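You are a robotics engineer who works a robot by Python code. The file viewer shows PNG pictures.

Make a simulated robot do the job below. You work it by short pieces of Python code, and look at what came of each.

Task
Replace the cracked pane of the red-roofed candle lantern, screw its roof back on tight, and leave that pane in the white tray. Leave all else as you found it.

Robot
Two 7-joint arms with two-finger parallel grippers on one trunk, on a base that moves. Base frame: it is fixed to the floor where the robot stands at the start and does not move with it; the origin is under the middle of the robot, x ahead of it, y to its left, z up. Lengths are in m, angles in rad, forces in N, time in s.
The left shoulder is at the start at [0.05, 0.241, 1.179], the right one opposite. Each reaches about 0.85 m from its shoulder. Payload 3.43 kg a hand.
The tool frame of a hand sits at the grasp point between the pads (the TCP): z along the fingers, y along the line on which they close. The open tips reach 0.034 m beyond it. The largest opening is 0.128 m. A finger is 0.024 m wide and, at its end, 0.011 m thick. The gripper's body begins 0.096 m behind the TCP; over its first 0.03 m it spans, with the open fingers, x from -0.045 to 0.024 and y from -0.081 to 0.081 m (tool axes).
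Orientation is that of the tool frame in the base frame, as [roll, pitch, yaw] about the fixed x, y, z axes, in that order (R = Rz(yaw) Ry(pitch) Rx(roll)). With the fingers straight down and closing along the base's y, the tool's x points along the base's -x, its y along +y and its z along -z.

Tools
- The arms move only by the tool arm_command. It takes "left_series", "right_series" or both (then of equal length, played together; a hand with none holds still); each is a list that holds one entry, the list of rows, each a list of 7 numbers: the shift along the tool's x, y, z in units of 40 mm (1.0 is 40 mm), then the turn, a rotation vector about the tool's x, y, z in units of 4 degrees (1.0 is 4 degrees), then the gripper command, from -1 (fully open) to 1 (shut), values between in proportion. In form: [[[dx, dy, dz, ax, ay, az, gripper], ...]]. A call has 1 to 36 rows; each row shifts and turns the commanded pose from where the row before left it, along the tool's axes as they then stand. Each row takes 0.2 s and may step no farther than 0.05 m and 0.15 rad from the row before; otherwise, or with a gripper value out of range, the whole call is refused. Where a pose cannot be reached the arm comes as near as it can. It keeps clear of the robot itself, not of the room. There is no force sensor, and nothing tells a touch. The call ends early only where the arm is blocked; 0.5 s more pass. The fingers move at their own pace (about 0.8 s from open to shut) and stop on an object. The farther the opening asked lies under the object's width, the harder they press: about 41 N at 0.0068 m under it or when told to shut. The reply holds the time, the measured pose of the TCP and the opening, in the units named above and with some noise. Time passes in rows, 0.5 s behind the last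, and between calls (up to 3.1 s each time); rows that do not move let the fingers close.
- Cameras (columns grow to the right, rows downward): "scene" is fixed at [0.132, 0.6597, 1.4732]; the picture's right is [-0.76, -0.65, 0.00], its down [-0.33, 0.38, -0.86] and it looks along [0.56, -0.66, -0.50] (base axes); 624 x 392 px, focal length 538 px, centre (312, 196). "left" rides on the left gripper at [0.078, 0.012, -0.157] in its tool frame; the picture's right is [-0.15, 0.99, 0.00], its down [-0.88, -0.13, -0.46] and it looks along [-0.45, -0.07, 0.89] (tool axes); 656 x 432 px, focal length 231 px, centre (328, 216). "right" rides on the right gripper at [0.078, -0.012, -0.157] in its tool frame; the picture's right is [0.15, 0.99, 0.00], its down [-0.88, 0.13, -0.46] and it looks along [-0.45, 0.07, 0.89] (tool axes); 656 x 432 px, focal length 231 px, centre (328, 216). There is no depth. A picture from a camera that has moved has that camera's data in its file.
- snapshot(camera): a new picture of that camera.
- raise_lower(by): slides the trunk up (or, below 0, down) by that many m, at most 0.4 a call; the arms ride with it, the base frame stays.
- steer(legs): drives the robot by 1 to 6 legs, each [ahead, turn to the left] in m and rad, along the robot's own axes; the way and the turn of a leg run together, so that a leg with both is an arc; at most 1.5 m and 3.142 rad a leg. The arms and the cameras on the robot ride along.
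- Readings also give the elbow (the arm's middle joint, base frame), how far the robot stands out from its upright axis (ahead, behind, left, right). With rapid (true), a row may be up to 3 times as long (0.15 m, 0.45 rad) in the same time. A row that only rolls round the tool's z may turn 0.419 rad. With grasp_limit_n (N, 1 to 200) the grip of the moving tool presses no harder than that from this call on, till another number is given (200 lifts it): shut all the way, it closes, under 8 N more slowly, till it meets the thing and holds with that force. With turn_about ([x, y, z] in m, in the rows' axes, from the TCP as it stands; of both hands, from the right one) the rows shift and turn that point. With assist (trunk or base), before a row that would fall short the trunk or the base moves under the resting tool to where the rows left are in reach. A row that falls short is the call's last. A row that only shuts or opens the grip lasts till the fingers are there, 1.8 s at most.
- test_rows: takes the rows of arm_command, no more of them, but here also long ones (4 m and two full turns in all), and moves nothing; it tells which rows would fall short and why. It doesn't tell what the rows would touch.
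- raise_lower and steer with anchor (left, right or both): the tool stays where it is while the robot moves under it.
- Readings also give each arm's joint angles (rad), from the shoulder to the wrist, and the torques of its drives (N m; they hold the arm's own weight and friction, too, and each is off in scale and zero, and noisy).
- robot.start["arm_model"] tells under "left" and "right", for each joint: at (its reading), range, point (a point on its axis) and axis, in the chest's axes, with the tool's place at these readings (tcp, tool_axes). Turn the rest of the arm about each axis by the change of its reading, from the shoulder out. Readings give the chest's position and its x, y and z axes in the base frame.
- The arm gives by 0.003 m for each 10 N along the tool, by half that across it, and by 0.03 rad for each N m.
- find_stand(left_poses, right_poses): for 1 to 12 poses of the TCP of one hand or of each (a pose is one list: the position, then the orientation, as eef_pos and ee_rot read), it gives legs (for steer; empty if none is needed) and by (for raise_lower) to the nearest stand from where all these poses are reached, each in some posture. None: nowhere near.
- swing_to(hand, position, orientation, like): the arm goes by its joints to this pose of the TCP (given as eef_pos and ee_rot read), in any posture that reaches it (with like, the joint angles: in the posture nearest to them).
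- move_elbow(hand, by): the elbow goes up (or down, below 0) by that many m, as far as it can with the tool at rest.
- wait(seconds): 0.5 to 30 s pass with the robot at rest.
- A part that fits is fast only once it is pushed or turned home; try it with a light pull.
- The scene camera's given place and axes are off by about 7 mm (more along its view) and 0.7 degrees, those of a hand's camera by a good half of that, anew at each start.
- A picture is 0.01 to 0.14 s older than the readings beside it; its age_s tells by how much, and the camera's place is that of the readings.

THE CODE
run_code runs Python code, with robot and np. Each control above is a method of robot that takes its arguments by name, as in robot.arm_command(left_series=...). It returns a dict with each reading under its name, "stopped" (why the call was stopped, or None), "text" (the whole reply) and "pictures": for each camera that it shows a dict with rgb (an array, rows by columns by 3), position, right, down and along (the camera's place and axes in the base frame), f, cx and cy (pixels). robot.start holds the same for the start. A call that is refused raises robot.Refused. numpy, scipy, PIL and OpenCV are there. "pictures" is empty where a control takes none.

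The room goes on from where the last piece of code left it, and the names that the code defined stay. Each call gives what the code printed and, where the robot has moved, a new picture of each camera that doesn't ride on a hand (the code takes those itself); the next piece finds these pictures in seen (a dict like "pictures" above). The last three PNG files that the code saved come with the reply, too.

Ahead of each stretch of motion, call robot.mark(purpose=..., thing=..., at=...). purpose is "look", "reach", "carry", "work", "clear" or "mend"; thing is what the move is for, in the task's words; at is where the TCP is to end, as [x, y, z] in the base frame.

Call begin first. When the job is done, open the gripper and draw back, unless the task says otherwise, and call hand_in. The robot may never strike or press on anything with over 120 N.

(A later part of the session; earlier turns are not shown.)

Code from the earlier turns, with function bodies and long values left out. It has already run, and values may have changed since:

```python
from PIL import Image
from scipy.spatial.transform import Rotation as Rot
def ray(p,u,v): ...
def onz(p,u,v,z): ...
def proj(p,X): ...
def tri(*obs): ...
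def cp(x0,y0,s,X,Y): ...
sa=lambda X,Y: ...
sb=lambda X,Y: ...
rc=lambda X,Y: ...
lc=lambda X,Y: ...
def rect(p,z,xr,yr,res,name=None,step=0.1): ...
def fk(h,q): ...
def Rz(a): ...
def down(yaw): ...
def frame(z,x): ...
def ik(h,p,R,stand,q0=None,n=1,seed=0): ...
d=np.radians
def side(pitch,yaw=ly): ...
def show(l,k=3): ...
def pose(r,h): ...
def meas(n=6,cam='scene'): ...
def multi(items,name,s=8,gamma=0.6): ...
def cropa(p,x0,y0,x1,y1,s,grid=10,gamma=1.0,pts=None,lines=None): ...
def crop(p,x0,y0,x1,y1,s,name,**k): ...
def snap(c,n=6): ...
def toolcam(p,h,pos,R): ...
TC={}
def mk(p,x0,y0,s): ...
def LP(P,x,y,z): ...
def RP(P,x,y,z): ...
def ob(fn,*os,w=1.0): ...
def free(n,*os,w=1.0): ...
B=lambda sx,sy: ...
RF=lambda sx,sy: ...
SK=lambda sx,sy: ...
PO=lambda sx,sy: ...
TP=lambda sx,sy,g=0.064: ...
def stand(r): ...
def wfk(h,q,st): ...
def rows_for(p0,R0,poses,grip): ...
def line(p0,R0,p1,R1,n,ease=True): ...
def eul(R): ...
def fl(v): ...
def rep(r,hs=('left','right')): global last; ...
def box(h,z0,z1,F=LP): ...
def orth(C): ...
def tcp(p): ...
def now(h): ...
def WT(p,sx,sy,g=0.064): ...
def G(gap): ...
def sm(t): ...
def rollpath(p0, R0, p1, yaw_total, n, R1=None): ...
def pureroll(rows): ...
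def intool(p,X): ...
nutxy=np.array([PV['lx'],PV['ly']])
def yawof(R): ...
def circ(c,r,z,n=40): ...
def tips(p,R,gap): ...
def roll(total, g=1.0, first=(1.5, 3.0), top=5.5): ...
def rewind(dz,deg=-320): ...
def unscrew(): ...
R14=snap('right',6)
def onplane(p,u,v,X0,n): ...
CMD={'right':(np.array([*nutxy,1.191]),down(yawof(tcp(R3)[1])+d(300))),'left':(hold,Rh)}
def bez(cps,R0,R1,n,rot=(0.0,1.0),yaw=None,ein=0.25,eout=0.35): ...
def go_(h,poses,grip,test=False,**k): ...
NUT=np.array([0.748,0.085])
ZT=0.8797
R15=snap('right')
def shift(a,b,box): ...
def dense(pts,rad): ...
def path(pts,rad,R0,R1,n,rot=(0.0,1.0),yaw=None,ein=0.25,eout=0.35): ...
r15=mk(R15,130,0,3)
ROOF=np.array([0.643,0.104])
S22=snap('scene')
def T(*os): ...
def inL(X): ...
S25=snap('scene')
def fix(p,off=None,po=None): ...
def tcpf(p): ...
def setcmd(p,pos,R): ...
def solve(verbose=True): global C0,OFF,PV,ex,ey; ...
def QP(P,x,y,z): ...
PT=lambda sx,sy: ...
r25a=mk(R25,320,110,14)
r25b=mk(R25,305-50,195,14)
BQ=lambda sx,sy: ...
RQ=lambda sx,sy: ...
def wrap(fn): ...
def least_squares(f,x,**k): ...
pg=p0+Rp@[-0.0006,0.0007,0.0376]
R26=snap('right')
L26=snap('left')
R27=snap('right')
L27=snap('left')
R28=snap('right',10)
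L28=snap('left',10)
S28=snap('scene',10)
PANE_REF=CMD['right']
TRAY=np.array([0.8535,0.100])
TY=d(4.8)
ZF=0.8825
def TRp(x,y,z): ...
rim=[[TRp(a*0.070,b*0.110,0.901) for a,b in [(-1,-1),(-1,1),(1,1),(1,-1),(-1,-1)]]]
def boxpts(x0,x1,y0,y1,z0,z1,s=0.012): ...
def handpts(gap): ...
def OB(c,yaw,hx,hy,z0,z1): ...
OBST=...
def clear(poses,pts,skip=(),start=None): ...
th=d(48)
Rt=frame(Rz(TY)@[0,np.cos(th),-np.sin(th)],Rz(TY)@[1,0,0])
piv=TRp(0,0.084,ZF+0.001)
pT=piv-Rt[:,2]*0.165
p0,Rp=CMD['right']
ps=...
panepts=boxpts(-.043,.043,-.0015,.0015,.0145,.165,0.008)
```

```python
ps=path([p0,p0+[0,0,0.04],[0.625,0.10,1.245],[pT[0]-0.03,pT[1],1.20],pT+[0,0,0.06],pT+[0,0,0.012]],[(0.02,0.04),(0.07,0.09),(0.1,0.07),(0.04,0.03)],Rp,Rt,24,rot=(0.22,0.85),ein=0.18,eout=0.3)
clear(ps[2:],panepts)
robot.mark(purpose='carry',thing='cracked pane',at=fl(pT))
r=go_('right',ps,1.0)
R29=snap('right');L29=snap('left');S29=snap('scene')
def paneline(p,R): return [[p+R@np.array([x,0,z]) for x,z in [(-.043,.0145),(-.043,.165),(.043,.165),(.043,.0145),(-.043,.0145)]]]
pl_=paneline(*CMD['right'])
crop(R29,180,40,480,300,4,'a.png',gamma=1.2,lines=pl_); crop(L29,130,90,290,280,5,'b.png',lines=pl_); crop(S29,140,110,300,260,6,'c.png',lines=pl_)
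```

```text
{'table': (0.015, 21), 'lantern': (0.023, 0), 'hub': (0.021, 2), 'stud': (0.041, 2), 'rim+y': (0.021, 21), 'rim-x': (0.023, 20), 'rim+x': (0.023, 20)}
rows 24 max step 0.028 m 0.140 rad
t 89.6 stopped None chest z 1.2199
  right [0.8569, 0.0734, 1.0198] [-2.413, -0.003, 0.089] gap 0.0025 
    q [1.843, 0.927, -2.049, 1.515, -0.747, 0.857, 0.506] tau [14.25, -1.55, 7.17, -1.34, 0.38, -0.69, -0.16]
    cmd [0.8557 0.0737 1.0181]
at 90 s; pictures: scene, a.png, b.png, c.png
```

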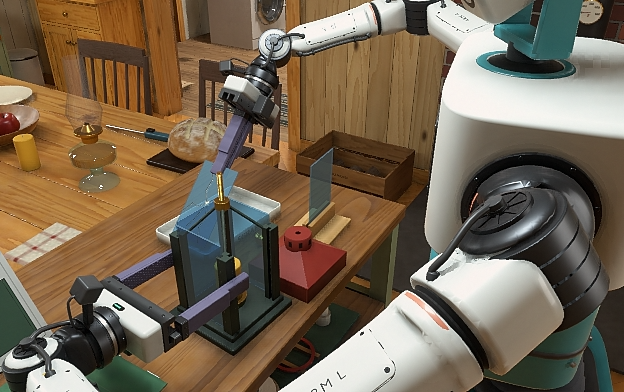

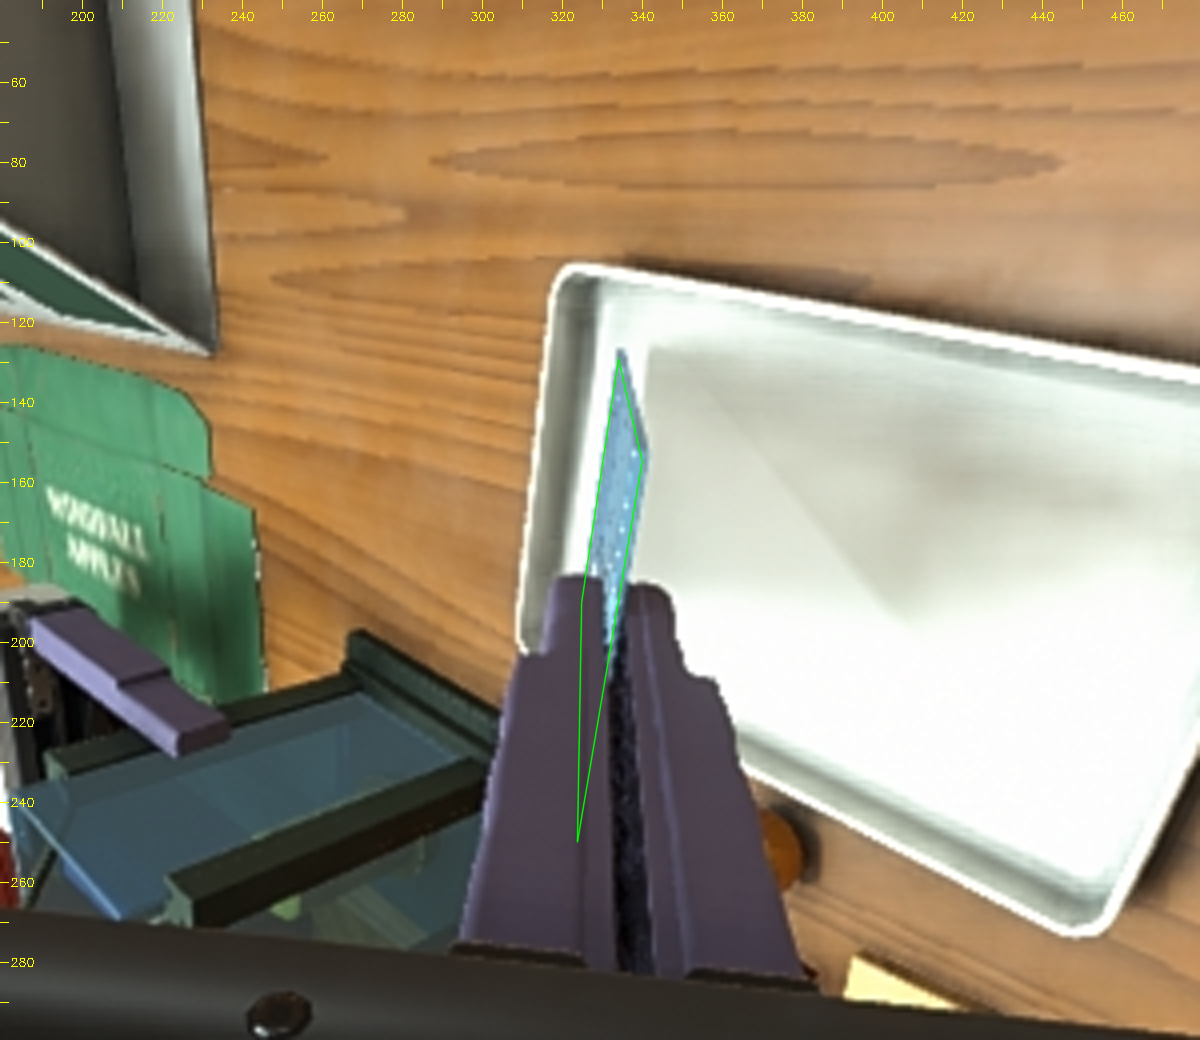

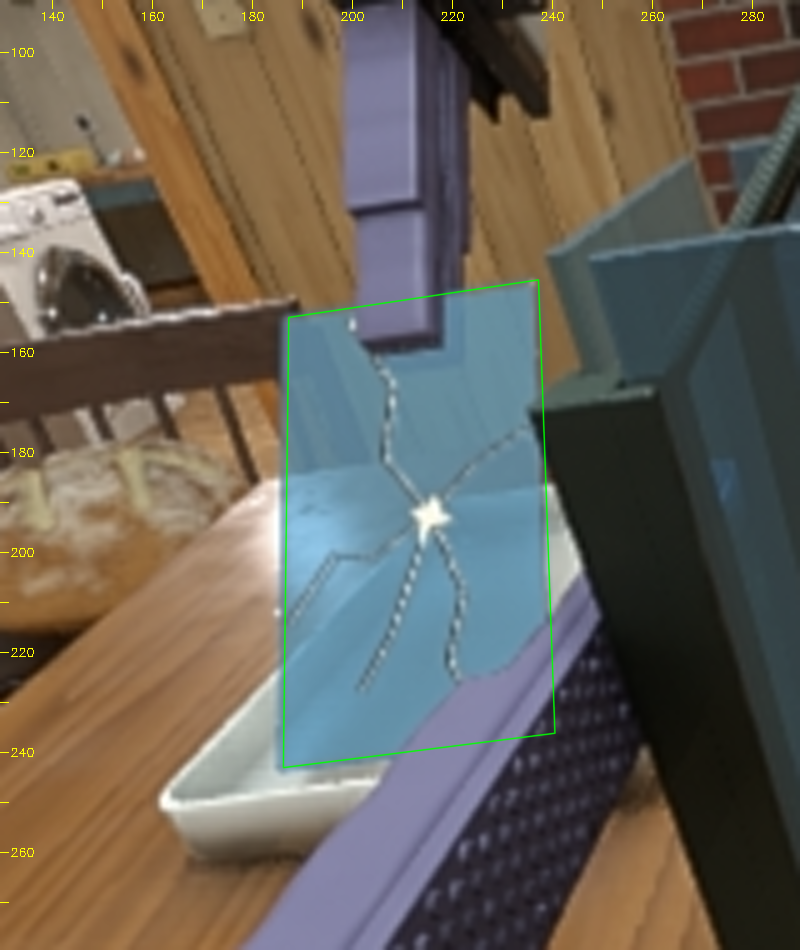

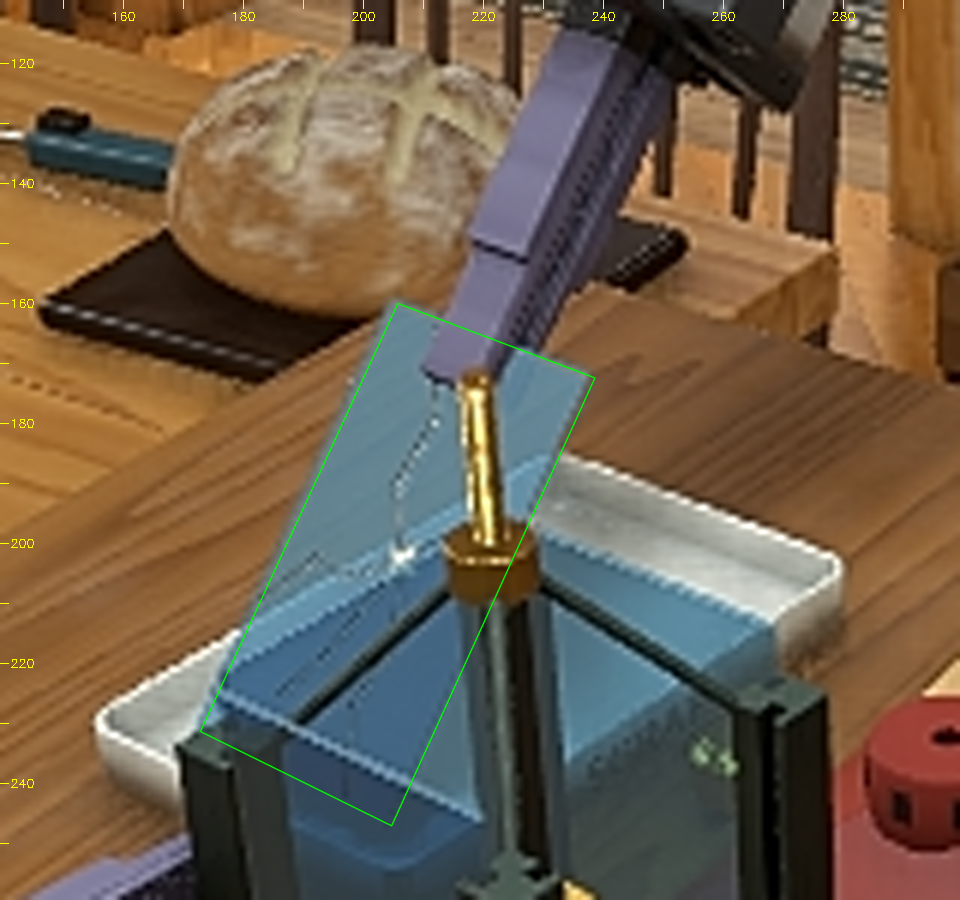

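```python
r29=mk(R29,180,40,4)
for z in (0.901,0.904):
    print(z,[Rz(-TY)@(onz(fix(R29),*r29(*q)[1:],z)-[*TRAY,0]) for q in [(535,450),(1160,810),(900,312),(900,850)]])
r=go_('right',line(*CMD['right'],pT,Rt,3),1.0)
R30=snap('right')
Image.fromarray(np.concatenate([cropa(p,300,100,380,200,8,gamma=1.5) for p in (R29,R30)],1)).save('a.png')
```

```text
0.901 [array([0.0067, 0.1113, 0.901 ]), array([-0.0251, -0.1102,  0.901 ]), array([ 0.0721, -0.0098,  0.901 ]), array([-0.0699, -0.0557,  0.901 ])]
0.904 [array([0.0076, 0.1085, 0.904 ]), array([-0.0238, -0.1104,  0.904 ]), array([ 0.0722, -0.0112,  0.904 ]), array([-0.068 , -0.0565,  0.904 ])]
rows 3 max step 0.005 m 0.000 rad
t 90.5 stopped None chest z 1.2199
  right [0.8571, 0.0735, 1.0068] [-2.409, -0.002, 0.086] gap 0.0025 
    q [1.812, 0.925, -2.044, 1.508, -0.744, 0.84, 0.483] tau [12.22, -2.01, 5.9, -0.94, 0.26, -0.53, -0.26]
    cmd [0.8557 0.0737 1.0061]
at 91 s; pictures: scene, a.png
```

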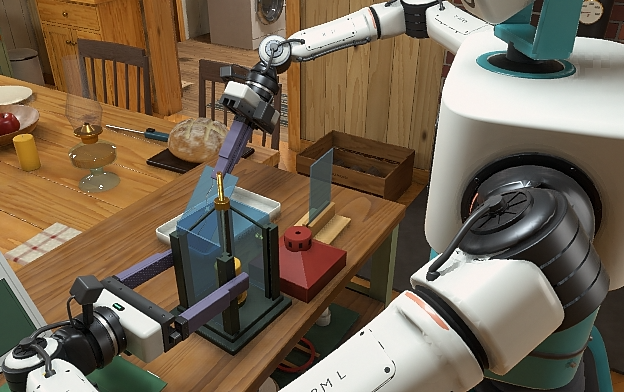

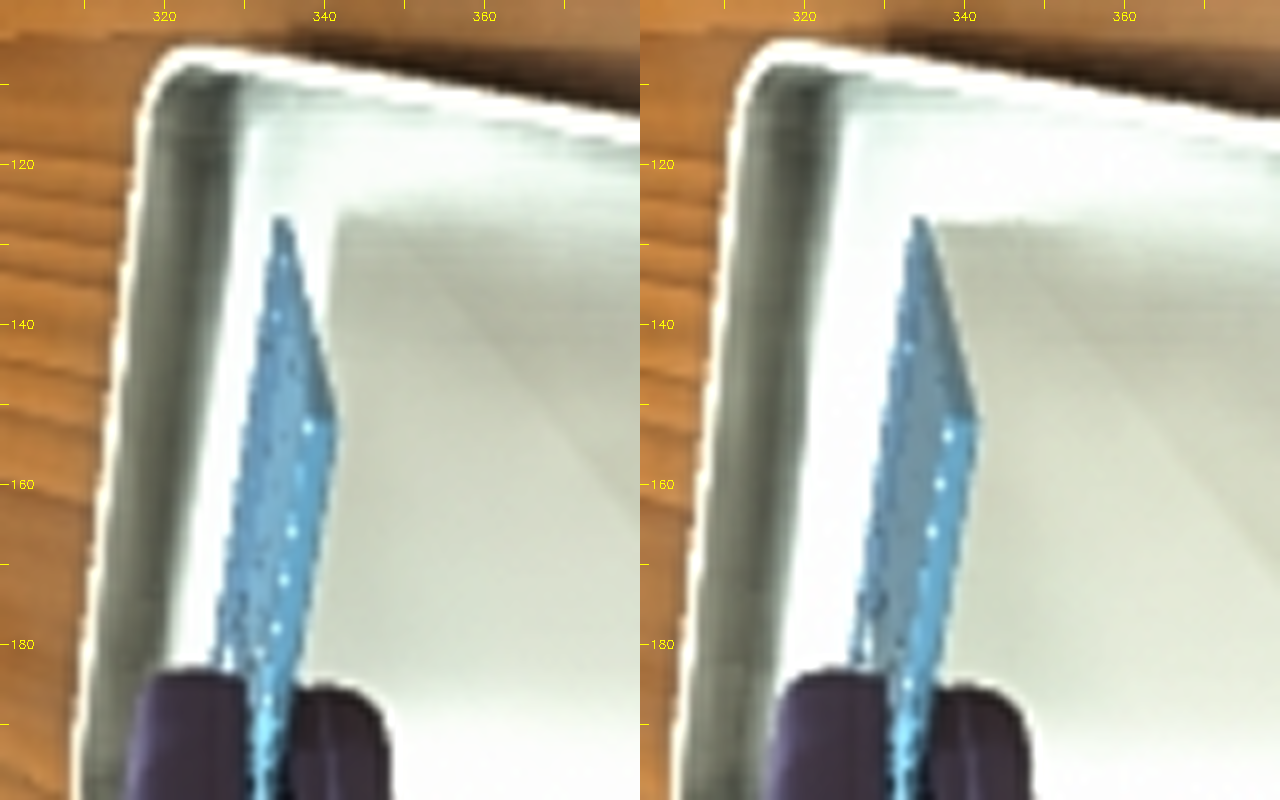

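```python
g=0.031; Lp=0.1505; Yt=Rz(TY)@[0,1,0]
def arcpose(phi,L=Lp): return (piv+L*(-np.cos(phi)*Yt+np.array([0,0,np.sin(phi)]))-Rt@np.array([0,g/2,0.0145]),Rt)
phi0=th-np.arcsin((g/2-0.0015)/Lp); phi1=d(10.2)
ps=[(pT,Rt)]*3+[arcpose(phi0+(phi1-phi0)*sm(i/9)) for i in range(1,10)]
clear(ps,handpts(g))
r=go_('right',ps,[G(0.012),G(0.022)]+[G(g)]*10)
R31=snap('right');L31=snap('left')
crop(R31,180,40,480,300,4,'a.png',gamma=1.3); crop(L31,130,120,290,280,5,'b.png')
```

```text
{'table': (0.007, 11), 'rim-y': (0.019, 11)}
rows 12 max step 0.012 m 0.000 rad
t 94.3 stopped None chest z 1.2207
  right [0.8592, 0.0364, 0.9328] [-2.406, -0.005, 0.089] gap 0.0316 
    q [1.642, 0.974, -2.046, 1.452, -0.698, 0.778, 0.279] tau [13.34, -1.21, 5.85, -0.63, 0.39, -0.41, -0.22]
    cmd [0.8587 0.0379 0.9313]
at 94 s; pictures: scene, a.png, b.png
```

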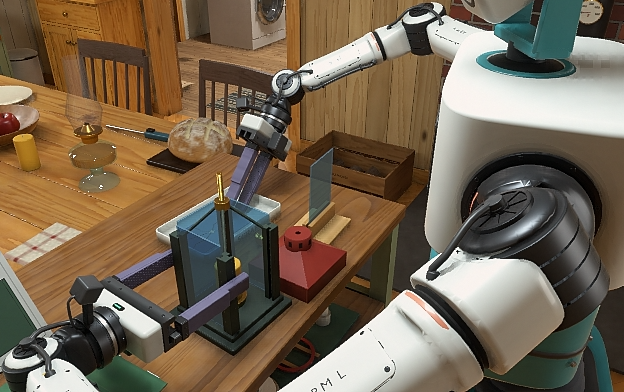

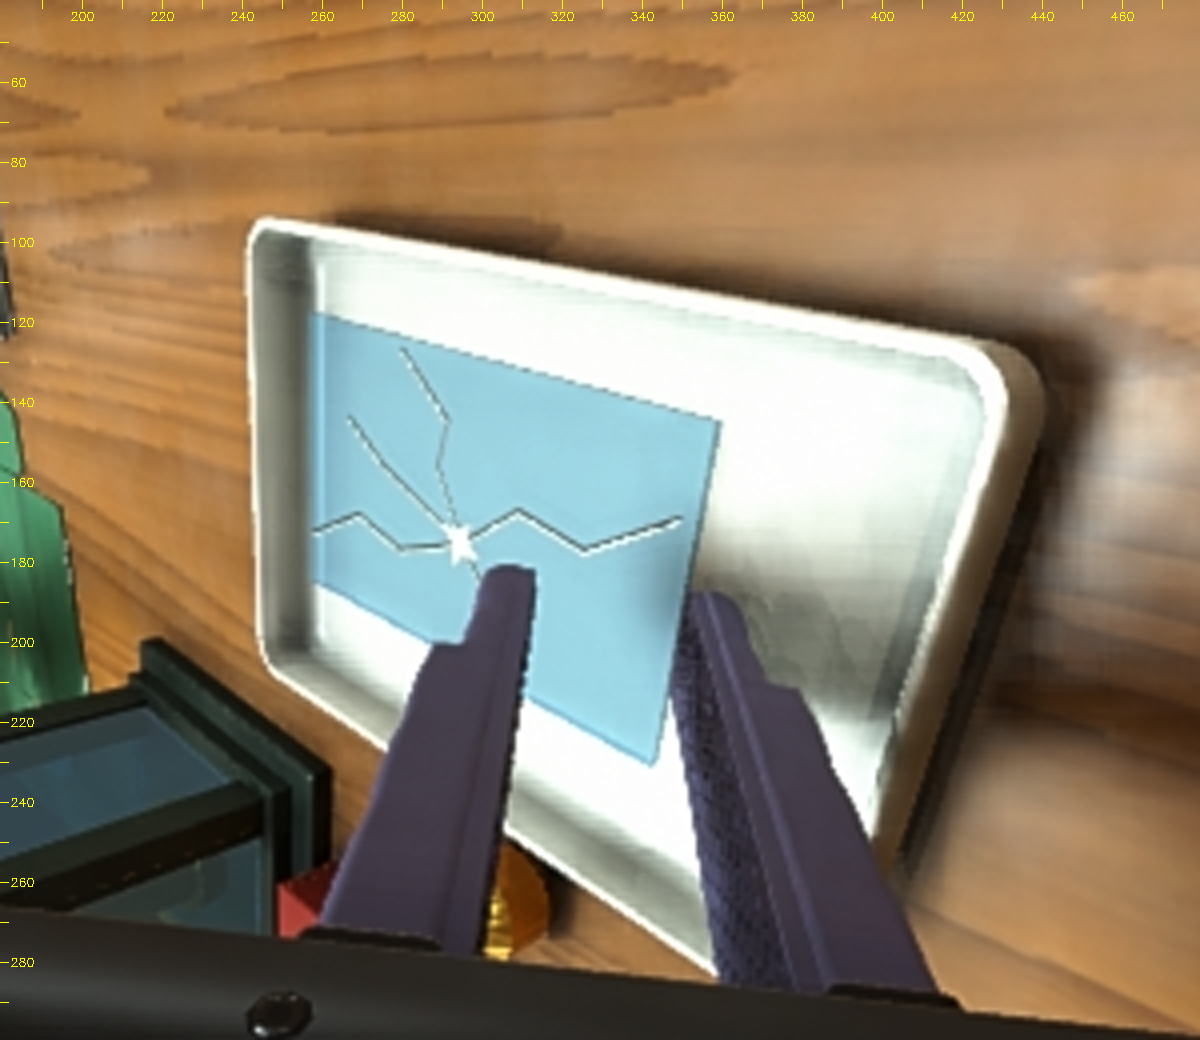

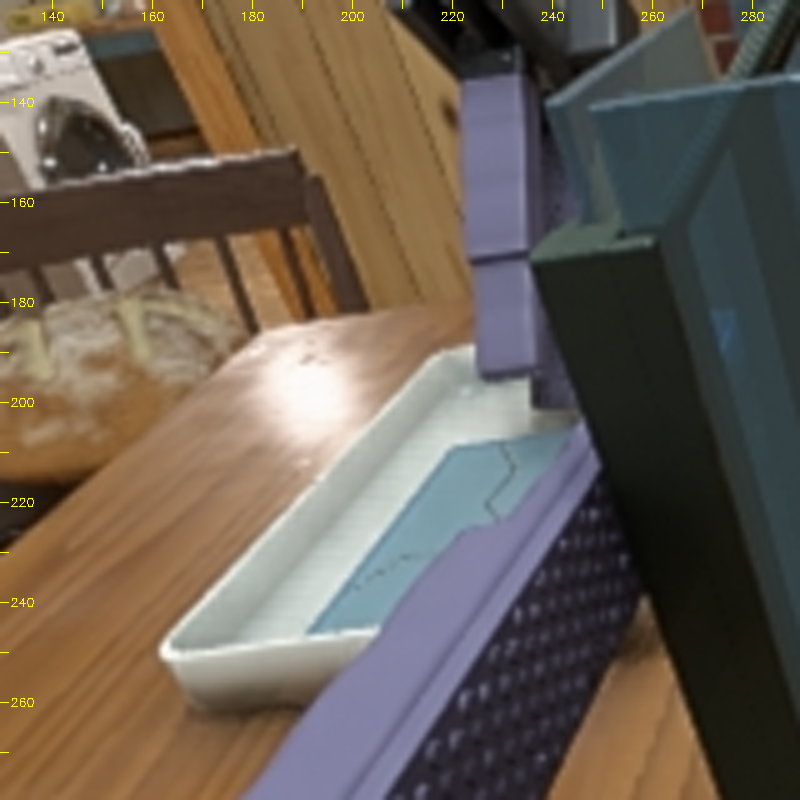

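```python
print([Rz(-TY)@(onz(fix(R31),*mk(R31,180,40,4)(*q)[1:],0.8855)-[*TRAY,0]) for q in [(313,311),(722,423),(654,767),(314,584)]])
SP=np.array([0.6968,-0.022]); SY=d(11.8); Rs=down(SY-np.pi/2)
p0,R0_=CMD['right']
ps=path([p0,p0-R0_[:,2]*0.05,[0.80,-0.01,1.15],[*SP,1.14],[*SP,1.092]],[(0.03,0.05),(0.09,0.05),(0.05,0.04)],R0_,Rs,19,rot=(0.12,0.92),ein=0.2)
clear(ps,handpts(0.031),start=(p0,R0_))
robot.mark(purpose='reach',thing='spare pane',at=fl([*SP,1.05]))
r=go_('right',ps,[G(0.031)]*5+[G(0.02)]*14)
R32=snap('right',10);L32=snap('left');S32=snap('scene',10)
crop(R32,270,90,400,270,6,'a.png',gamma=0.9); crop(S32,280,100,370,260,6,'c.png',gamma=0.8)
```

```text
[array([0.0458, 0.1066, 0.8855]), array([ 0.0476, -0.0458,  0.8855]), array([-0.0379, -0.0464,  0.8855]), array([-0.0415,  0.1048,  0.8855])]
{'table': (0.01, 0), 'spare': (0.02, 18), 'rim-y': (0.019, 0)}
rows 19 max step 0.025 m 0.148 rad
t 98.4 stopped None chest z 1.2191
  right [0.697, -0.0227, 1.0912] [3.136, 0.003, 1.776] gap 0.0208 
    q [2.206, 0.951, -1.93, 2.105, -1.182, 1.545, -0.314] tau [9.69, -2.28, 5.23, -2.43, -0.08, -0.16, -0.15]
    cmd [ 0.6968 -0.022   1.092 ]
at 98 s; pictures: scene, a.png, c.png
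```

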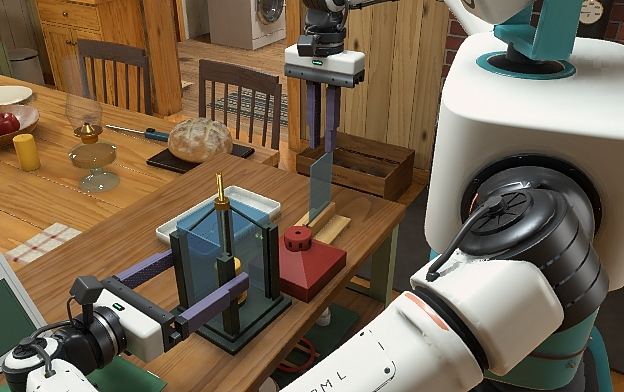

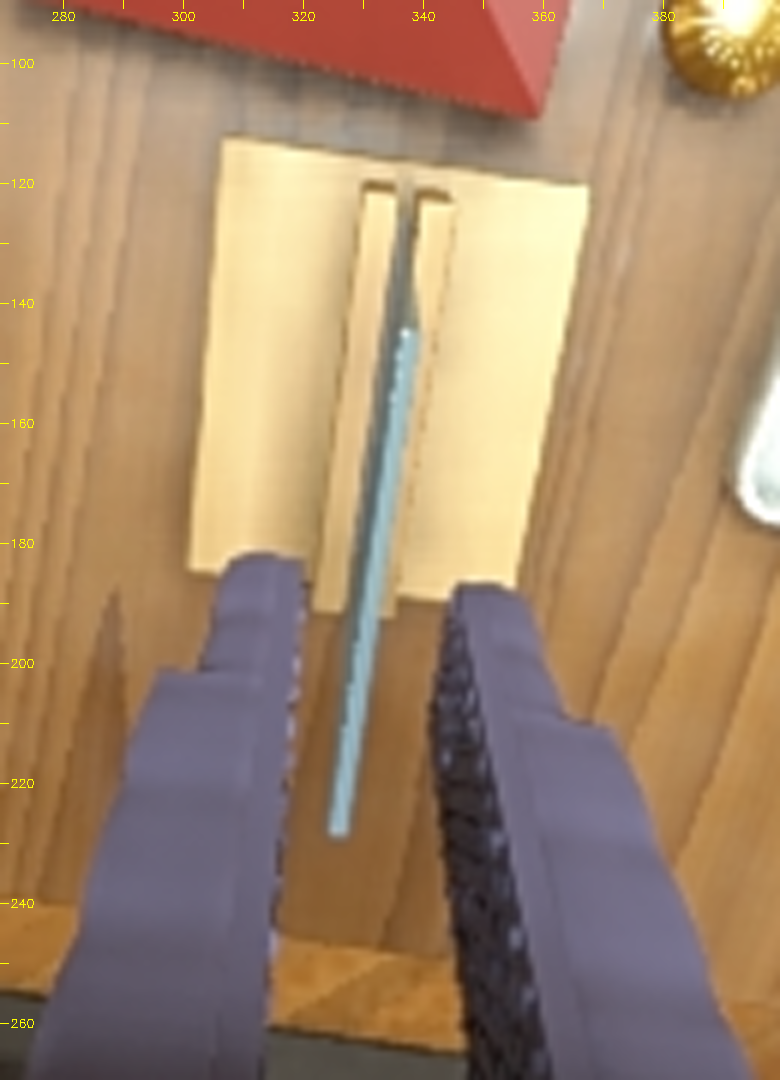

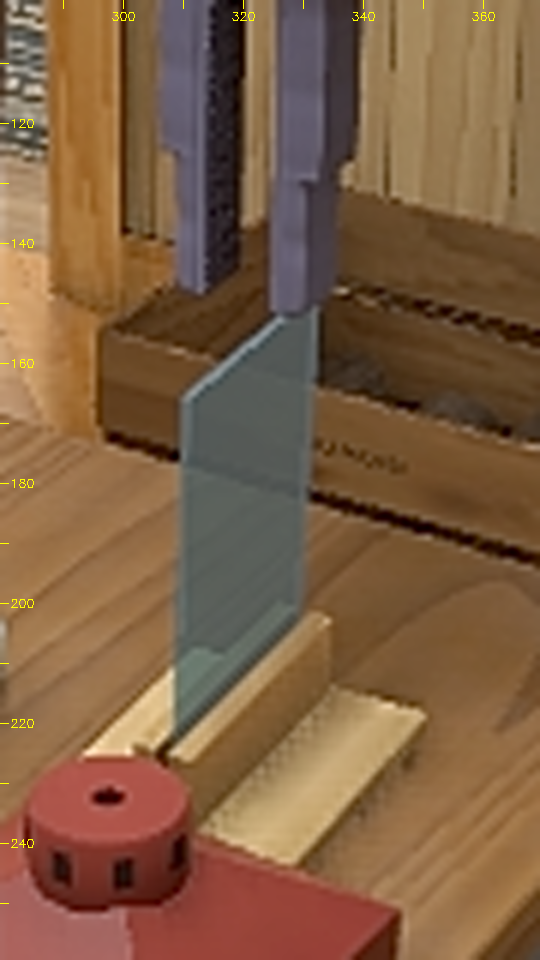

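```python
r32=mk(R32,270,90,6)
for nme,q in [('g1',r32(408.5,327)),('g2',r32(338,838)),('s1',r32(222,136)),('s3',r32(589,185)),('s2',r32(189,571))]:
    ob(lambda P,n=nme:np.array([P[n+'_x'],P[n+'_y'],P[n+'_z']]),q)
setcmd(R32,*CMD['right'])
solve(False)
a,R=tcpf(R32); print(a,CMD['right'][0])
for n in ('g1','g2','s1','s2','s3'):
    X=np.array([PV[n+'_'+k] for k in 'xyz']); print(n,X,R.T@(X-a))
def toolpt(u,v,z):
    o,dd=ray(fix(TC['right']),u,v); return o+dd*(z-o[2])/dd[2]
for z in (0.050,0.052,0.054):
    print(z,'spare',toolpt(*r32(408.5,327)[1:],z),toolpt(*r32(338,838)[1:],z),'cracked',toolpt(*r25a(260,488)[1:],z),toolpt(*r25b(988,493)[1:],z))
print('slot',R.T@(onz(fix(R32),*r32(405,192)[1:],0.9155)-a))
```

```text
[ 0.6966 -0.0221  1.0928] [ 0.6968 -0.022   1.092 ]
g1 [0.6882 0.0193 1.0395] [0.0424 0.0001 0.0532]
g2 [ 0.7068 -0.065   1.0405] [-0.0439  0.0013  0.0525]
s1 [0.6458 0.0222 0.8873] [ 0.0545 -0.0411  0.2052]
s2 [ 0.6696 -0.0851  0.8872] [-0.0554 -0.0395  0.2058]
s3 [0.7328 0.0414 0.8868] [0.0557 0.048  0.2059]
0.05 spare [ 0.0429 -0.0002  0.05  ] [-0.0425  0.0013  0.05  ] cracked [0.0427 0.0003 0.05  ] [-0.0432  0.0006  0.05  ]
0.052 spare [ 0.0426 -0.0001  0.052 ] [-0.0436  0.0015  0.052 ] cracked [0.0424 0.0004 0.052 ] [-0.0444  0.0008  0.052 ]
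0.054 spare [0.0423 0.0001 0.054 ] [-0.0448  0.0016  0.054 ] cracked [0.042  0.0005 0.054 ] [-0.0456  0.0009  0.054 ]
slot [0.0504 0.0026 0.1771]
at 98 s; pictures: none, as the robot has not moved
```

```python
p0,R0_=CMD['right']
Rs2=R0_@Rot.from_rotvec([-0.016,0,-0.016]).as_matrix()
top=p0+R0_@[-0.0007,0.0007,0.0528]
ps_=top-Rs2[:,2]*0.010
r=go_('right',line(p0,R0_,ps_,Rs2,5)+[(ps_,Rs2)],[G(0.016)]*5+[G(0.016)])
R33=snap('right')
r=go_('right',[(ps_,Rs2)],1.0,grasp_limit_n=20)
R34=snap('right')
Image.fromarray(np.concatenate([cropa(p,290,100,390,270,6,gamma=0.9) for p in (R33,R34)],1)).save('a.png')
```

```text
rows 6 max step 0.011 m 0.006 rad
t 99.7 stopped None chest z 1.218
  right [0.6987, -0.0237, 1.0496] [3.125, -0.001, 1.794] gap 0.0167 
    q [2.15, 0.97, -2.0, 2.155, -1.286, 1.445, -0.314] tau [9.51, -2.15, 5.86, -1.59, -0.11, -0.11, -0.22]
    cmd [ 0.6975 -0.0226  1.0492]
rows 1 max step 0.000 m 0.000 rad
t 100.7 stopped None chest z 1.218
  right [0.6983, -0.0234, 1.0497] [3.122, 0.006, 1.793] gap 0.0027 
    q [2.152, 0.965, -1.998, 2.161, -1.292, 1.449, -0.304] tau [9.8, -2.87, 5.22, -1.65, -0.01, -0.05, -0.1]
    cmd [ 0.6975 -0.0226  1.0492]
at 101 s; pictures: scene, a.png
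```

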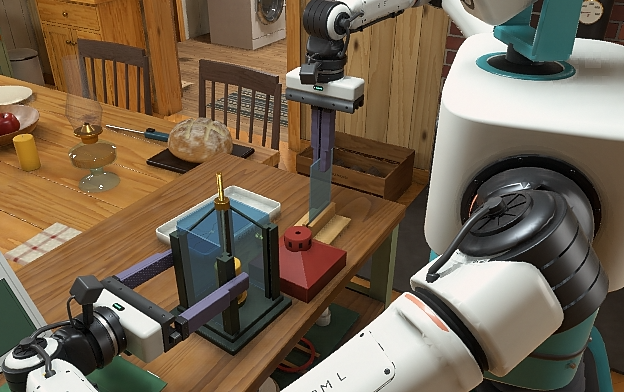

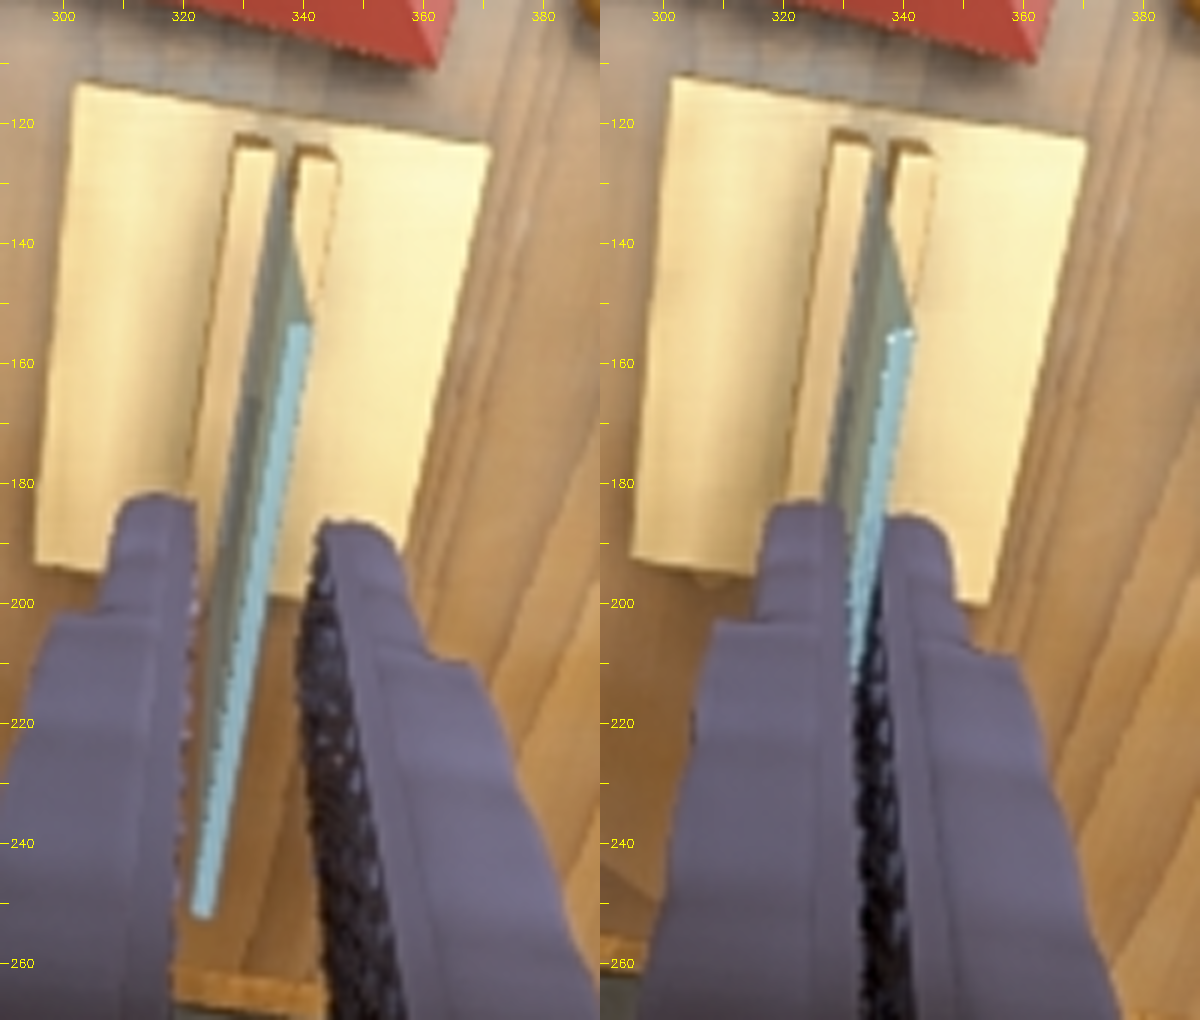

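```python
p0,R0_=CMD['right']
pI=PANE_REF[0]-[0,0,0.0045]; Rp=PANE_REF[1]
up=p0-R0_[:,2]*0.06
ps=path([p0,up,[0.66,0.02,1.24],LP(PV,-0.056,-0.12,1.24),[*pI[:2],1.238],pI],[(0.015,0.04),(0.07,0.04),(0.04,0.04),(0.035,0.03)],R0_,Rp,25,rot=(0.2,0.7),ein=0.25,eout=0.4)
panepts=boxpts(-.043,.043,-.0015,.0015,.010,.1605,0.008)
clear(ps[4:20],panepts,skip=('spare',)); clear(ps,handpts(0.003),skip=('spare',))
print([np.round(inL(p-[0,0,.1605]),3) for p,R in ps[14:]])
robot.mark(purpose='carry',thing='spare pane',at=fl(pI))
r=go_('right',ps,1.0)
R35=snap('right',10);L35=snap('left',10);S35=snap('scene',10)
Image.fromarray(np.concatenate([cropa(p,315,105,355,190,11,gamma=0.8) for p in (R28,R35)],1)).save('a.png')
Image.fromarray(np.concatenate([cropa(p,355,95,405,160,14,gamma=0.7) for p in (L28,L35)],1)).save('b.png')
Image.fromarray(np.concatenate([cropa(p,212,205,282,268,12,gamma=0.7) for p in (S28,S35)],1)).save('c.png')
```

```text
{'lantern': (0.022, 15), 'hub': (0.025, 15), 'stud': (0.044, 15), 'roof': (0.033, 0)}
{'stud': (0.047, 24)}
[array([-0.052, -0.115,  1.079]), array([-0.054, -0.091,  1.079]), array([-0.053, -0.069,  1.079]), array([-0.052, -0.05 ,  1.078]), array([-0.051, -0.033,  1.078]), array([-0.05 , -0.018,  1.075]), array([-0.049, -0.007,  1.068]), array([-0.049, -0.002,  1.059]), array([-0.049, -0.001,  1.051]), array([-0.049, -0.001,  1.044]), array([-0.049, -0.001,  1.04 ])]
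rows 25 max step 0.025 m 0.014 rad
t 106.3 stopped None chest z 1.2207
  right [0.6044, 0.2462, 1.2015] [3.133, 0.003, 1.651] gap 0.0022 
    q [2.304, 0.017, -1.77, 1.379, -0.826, 1.571, 0.014] tau [11.17, 4.27, 4.48, -4.98, -0.15, -0.18, -0.19]
    cmd [0.6057 0.2452 1.2009]
at 106 s; pictures: scene, a.png, b.png, c.png
```

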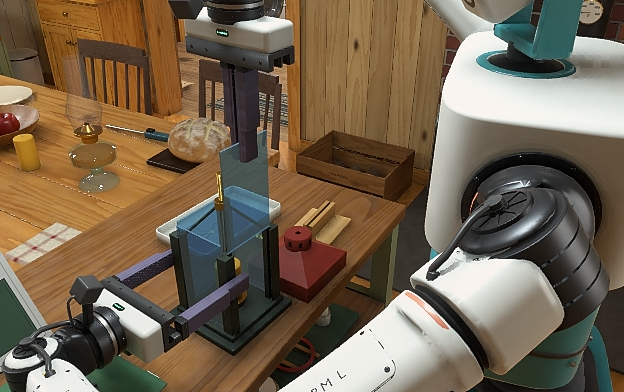

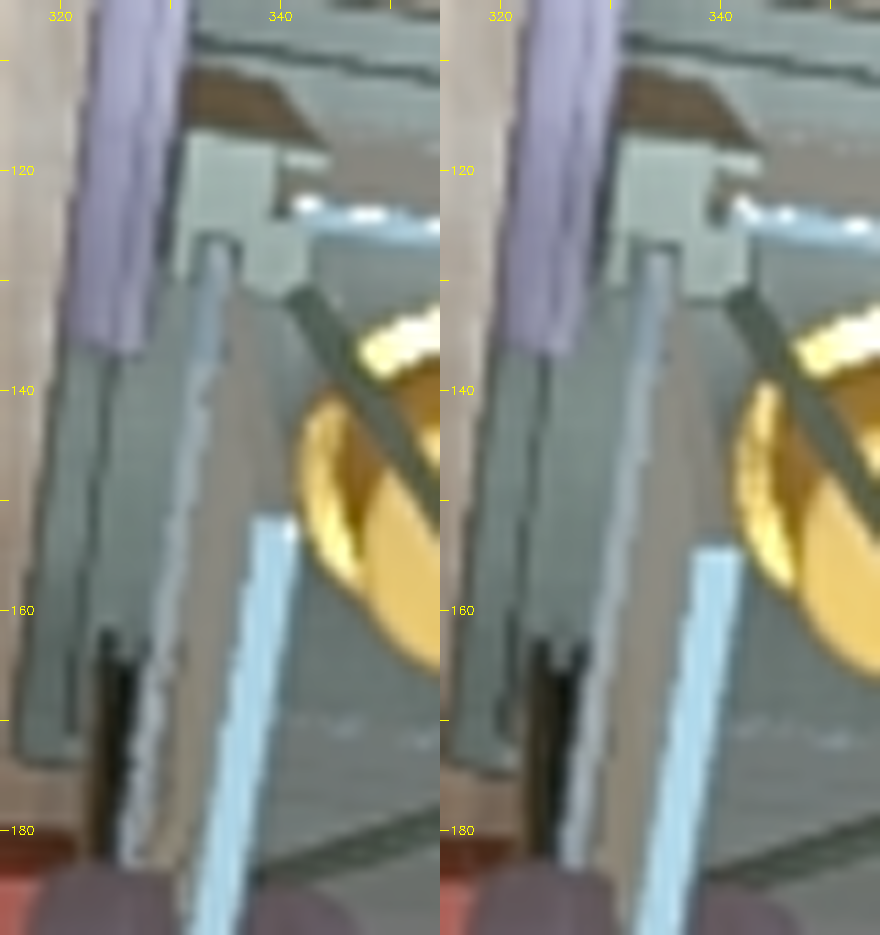

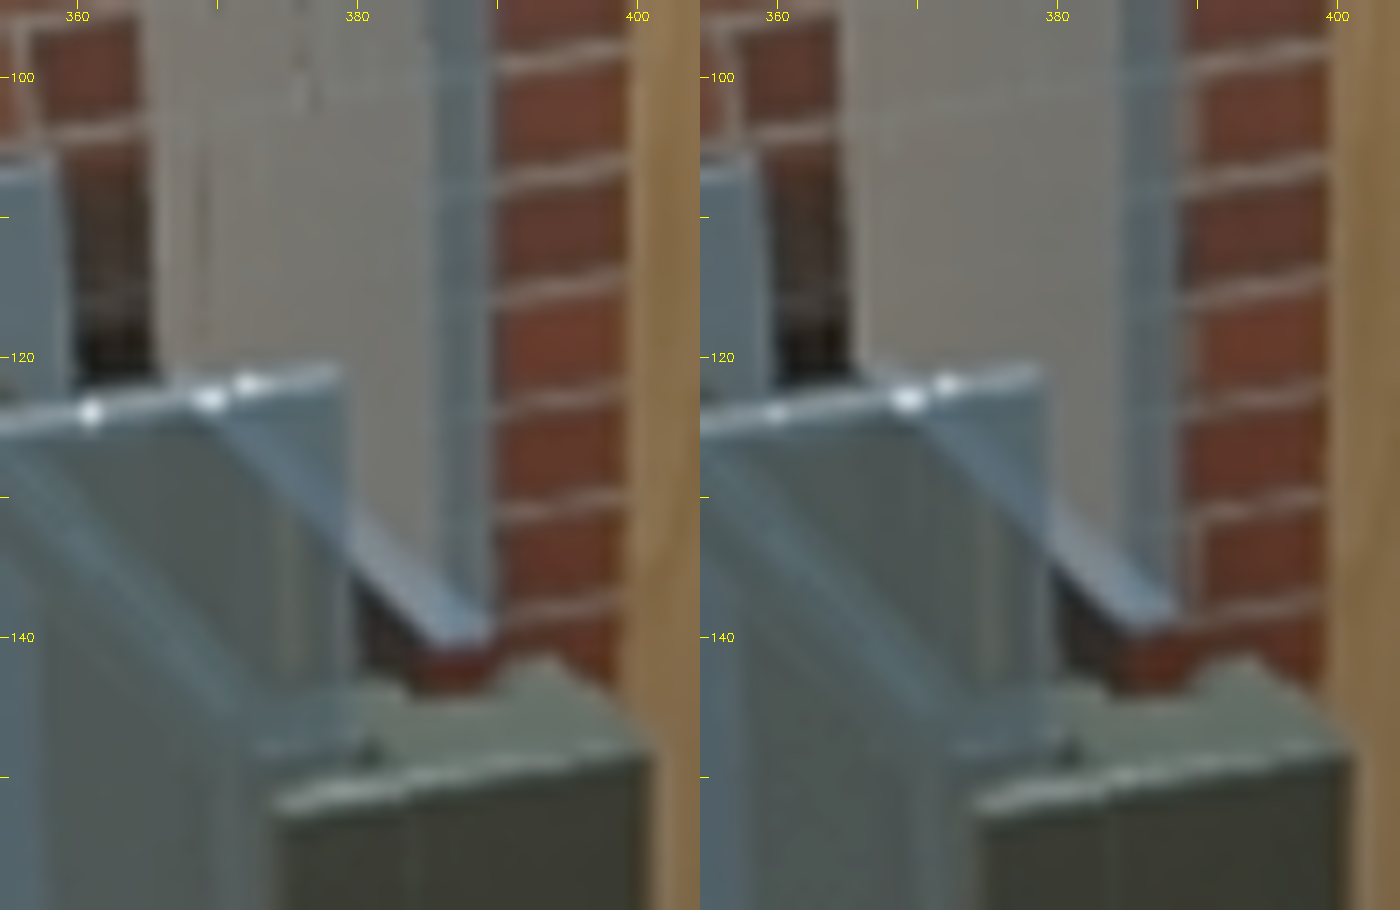

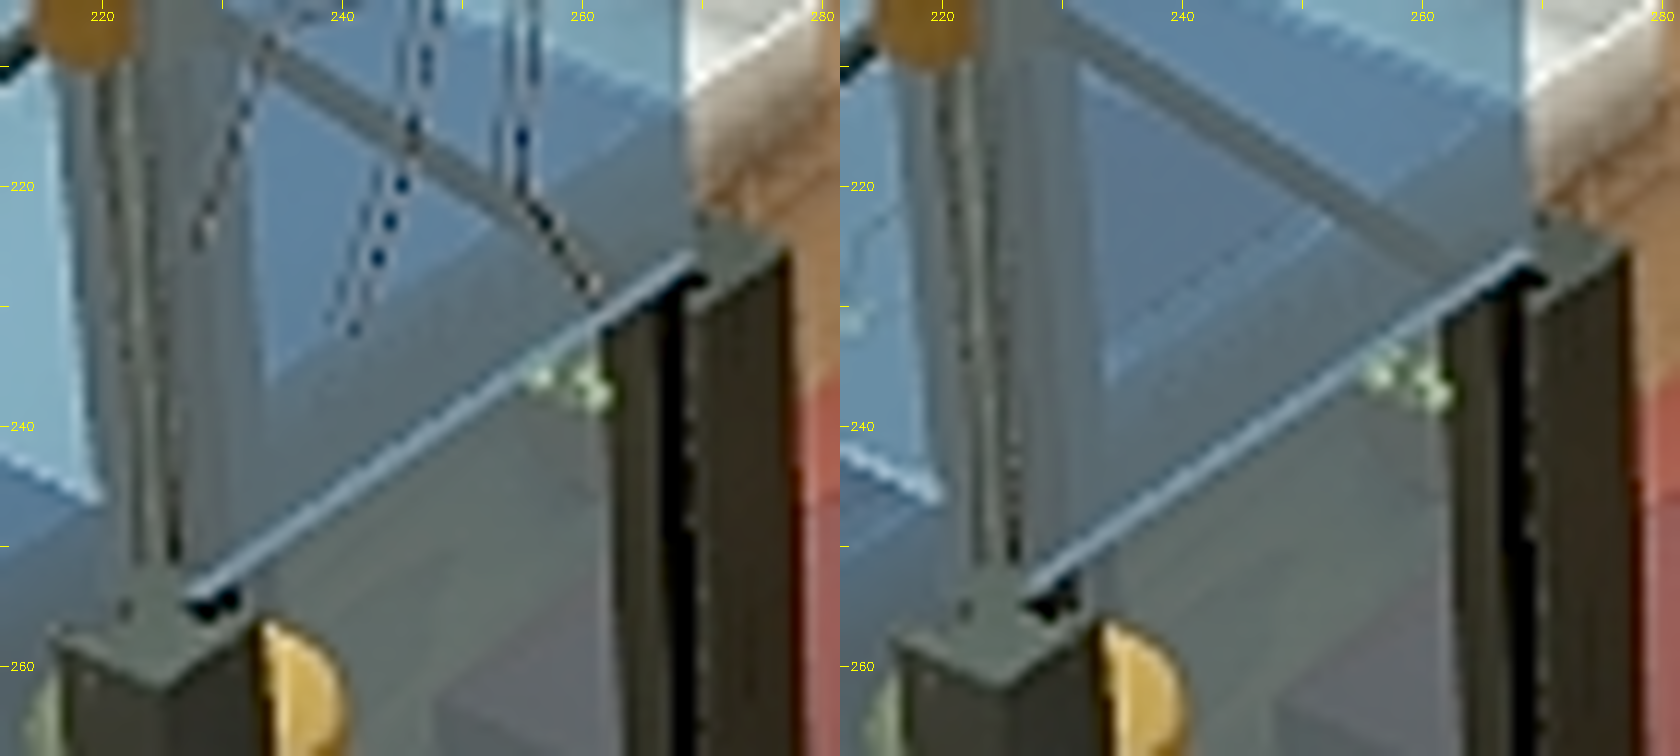

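```python
robot.mark(purpose='work',thing='spare pane',at=fl(pI-[0,0,0.139]))
r=go_('right',line(pI,Rp,pI-[0,0,0.013],Rp,5),1.0)
R36=snap('right',8);L36=snap('left',8);S36=snap('scene',8)
Image.fromarray(np.concatenate([cropa(R36,315,105,355,190,11,gamma=0.8),cropa(L36,350,80,405,165,11,gamma=0.7),cropa(S36,212,195,282,280,11,gamma=0.7)],1)).save('a.png')
print('pane in hand',shift(R35,R36,(334,151,345,163)))
```

```text
rows 5 max step 0.003 m 0.000 rad
t 107.7 stopped None chest z 1.2207
  right [0.6055, 0.2448, 1.1869] [3.136, 0.004, 1.652] gap 0.0022 
    q [2.286, 0.026, -1.78, 1.414, -0.841, 1.538, 0.028] tau [11.92, 3.17, 4.88, -4.34, -0.18, -0.19, -0.11]
    cmd [0.6057 0.2452 1.1879]
pane in hand (array([-0.03,  0.1 ]), 0.995)
at 108 s; pictures: scene, a.png
```

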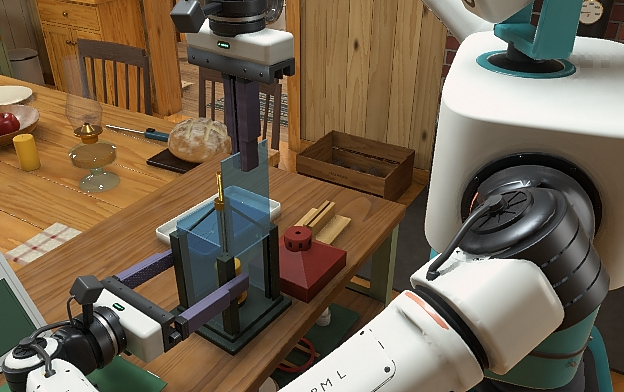

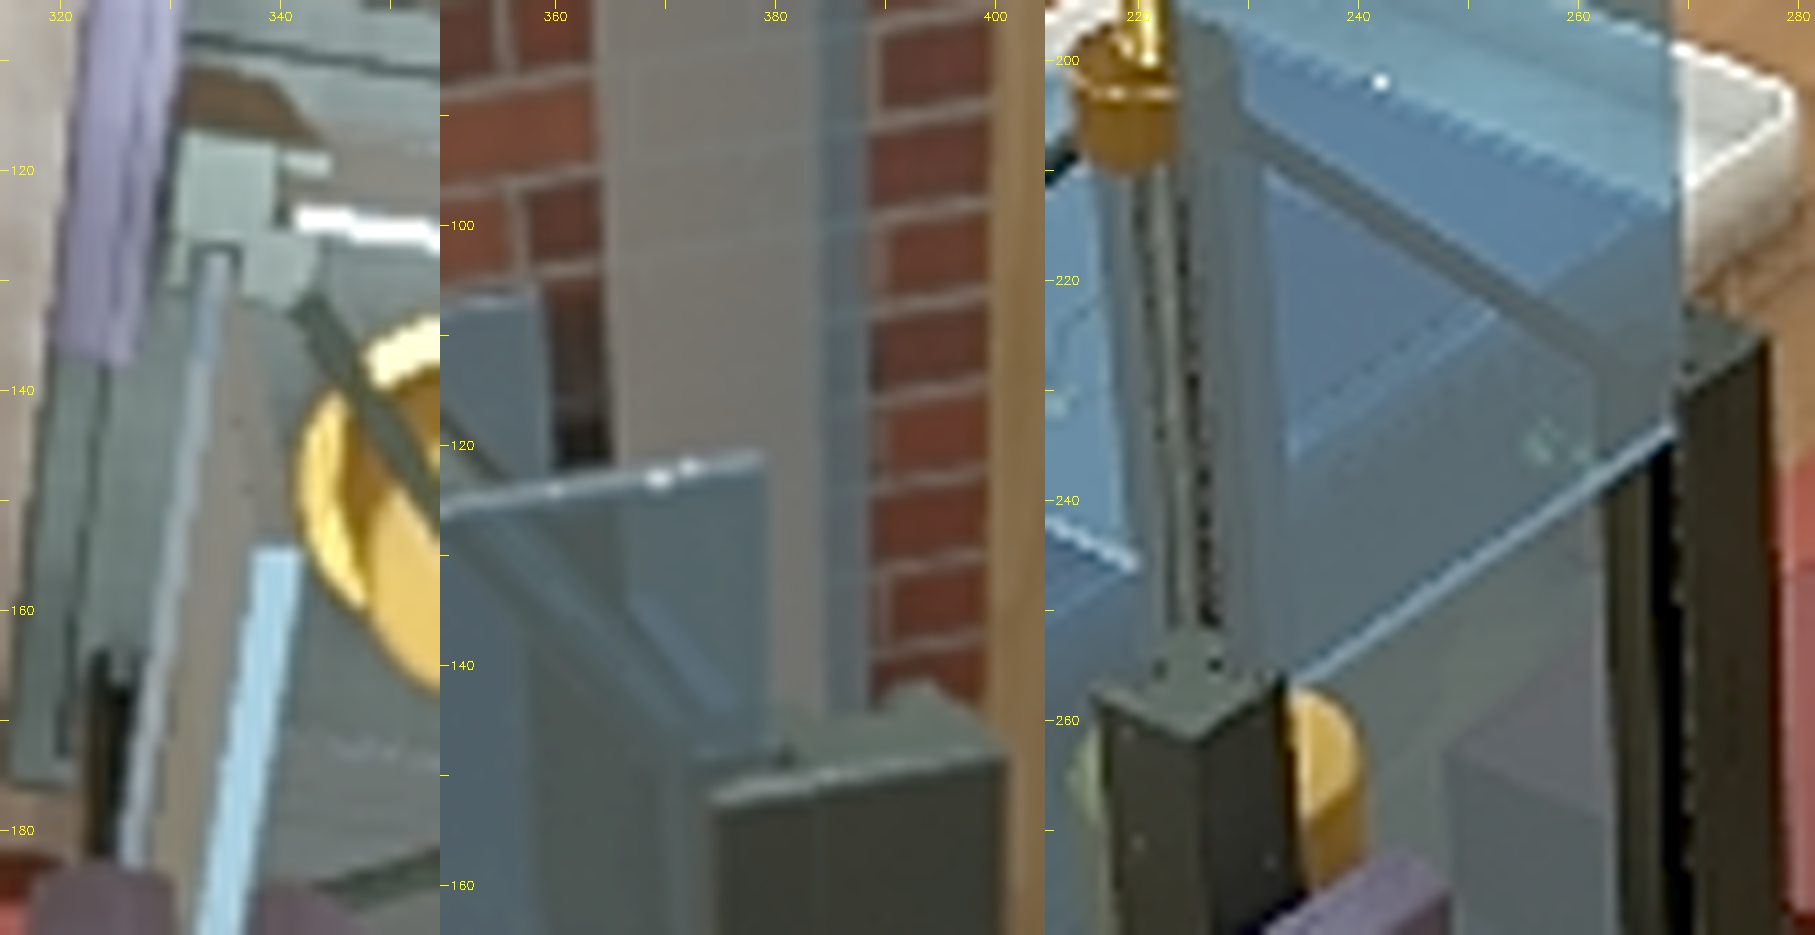

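```python
p0,_=CMD['right']; pS=np.array([*pI[:2],1.0598])
r=go_('right',path([p0,pS],[],Rp,Rp,13,ein=0.25,eout=0.5),1.0)
R37=snap('right',8);L37=snap('left',8);S37=snap('scene',8)
Image.fromarray(np.concatenate([cropa(p,330,70,420,170,8,gamma=0.7) for p in (L27,L37)],1)).save('a.png')
Image.fromarray(np.concatenate([cropa(p,212,200,292,345,7,gamma=0.6) for p in (S25,S37)],1)).save('b.png')
print('pane in hand',shift(R35,R37,(334,151,345,163)),'pane corner vs old',shift(L27,L37,(381,113,392,124)))
```

```text
rows 13 max step 0.014 m 0.000 rad
t 110.5 stopped None chest z 1.2195
  right [0.6064, 0.2453, 1.0623] [3.136, 0.004, 1.652] gap 0.0022 
    q [2.143, 0.009, -1.934, 1.6, -0.981, 1.258, 0.119] tau [10.34, 2.21, 3.96, -3.78, -0.23, -0.14, -0.16]
    cmd [0.6057 0.2452 1.0598]
pane in hand (array([ 0.18, -0.61]), 0.874) pane corner vs old (array([-0.57, -0.37]), 0.983)
at 111 s; pictures: scene, a.png, b.png
```

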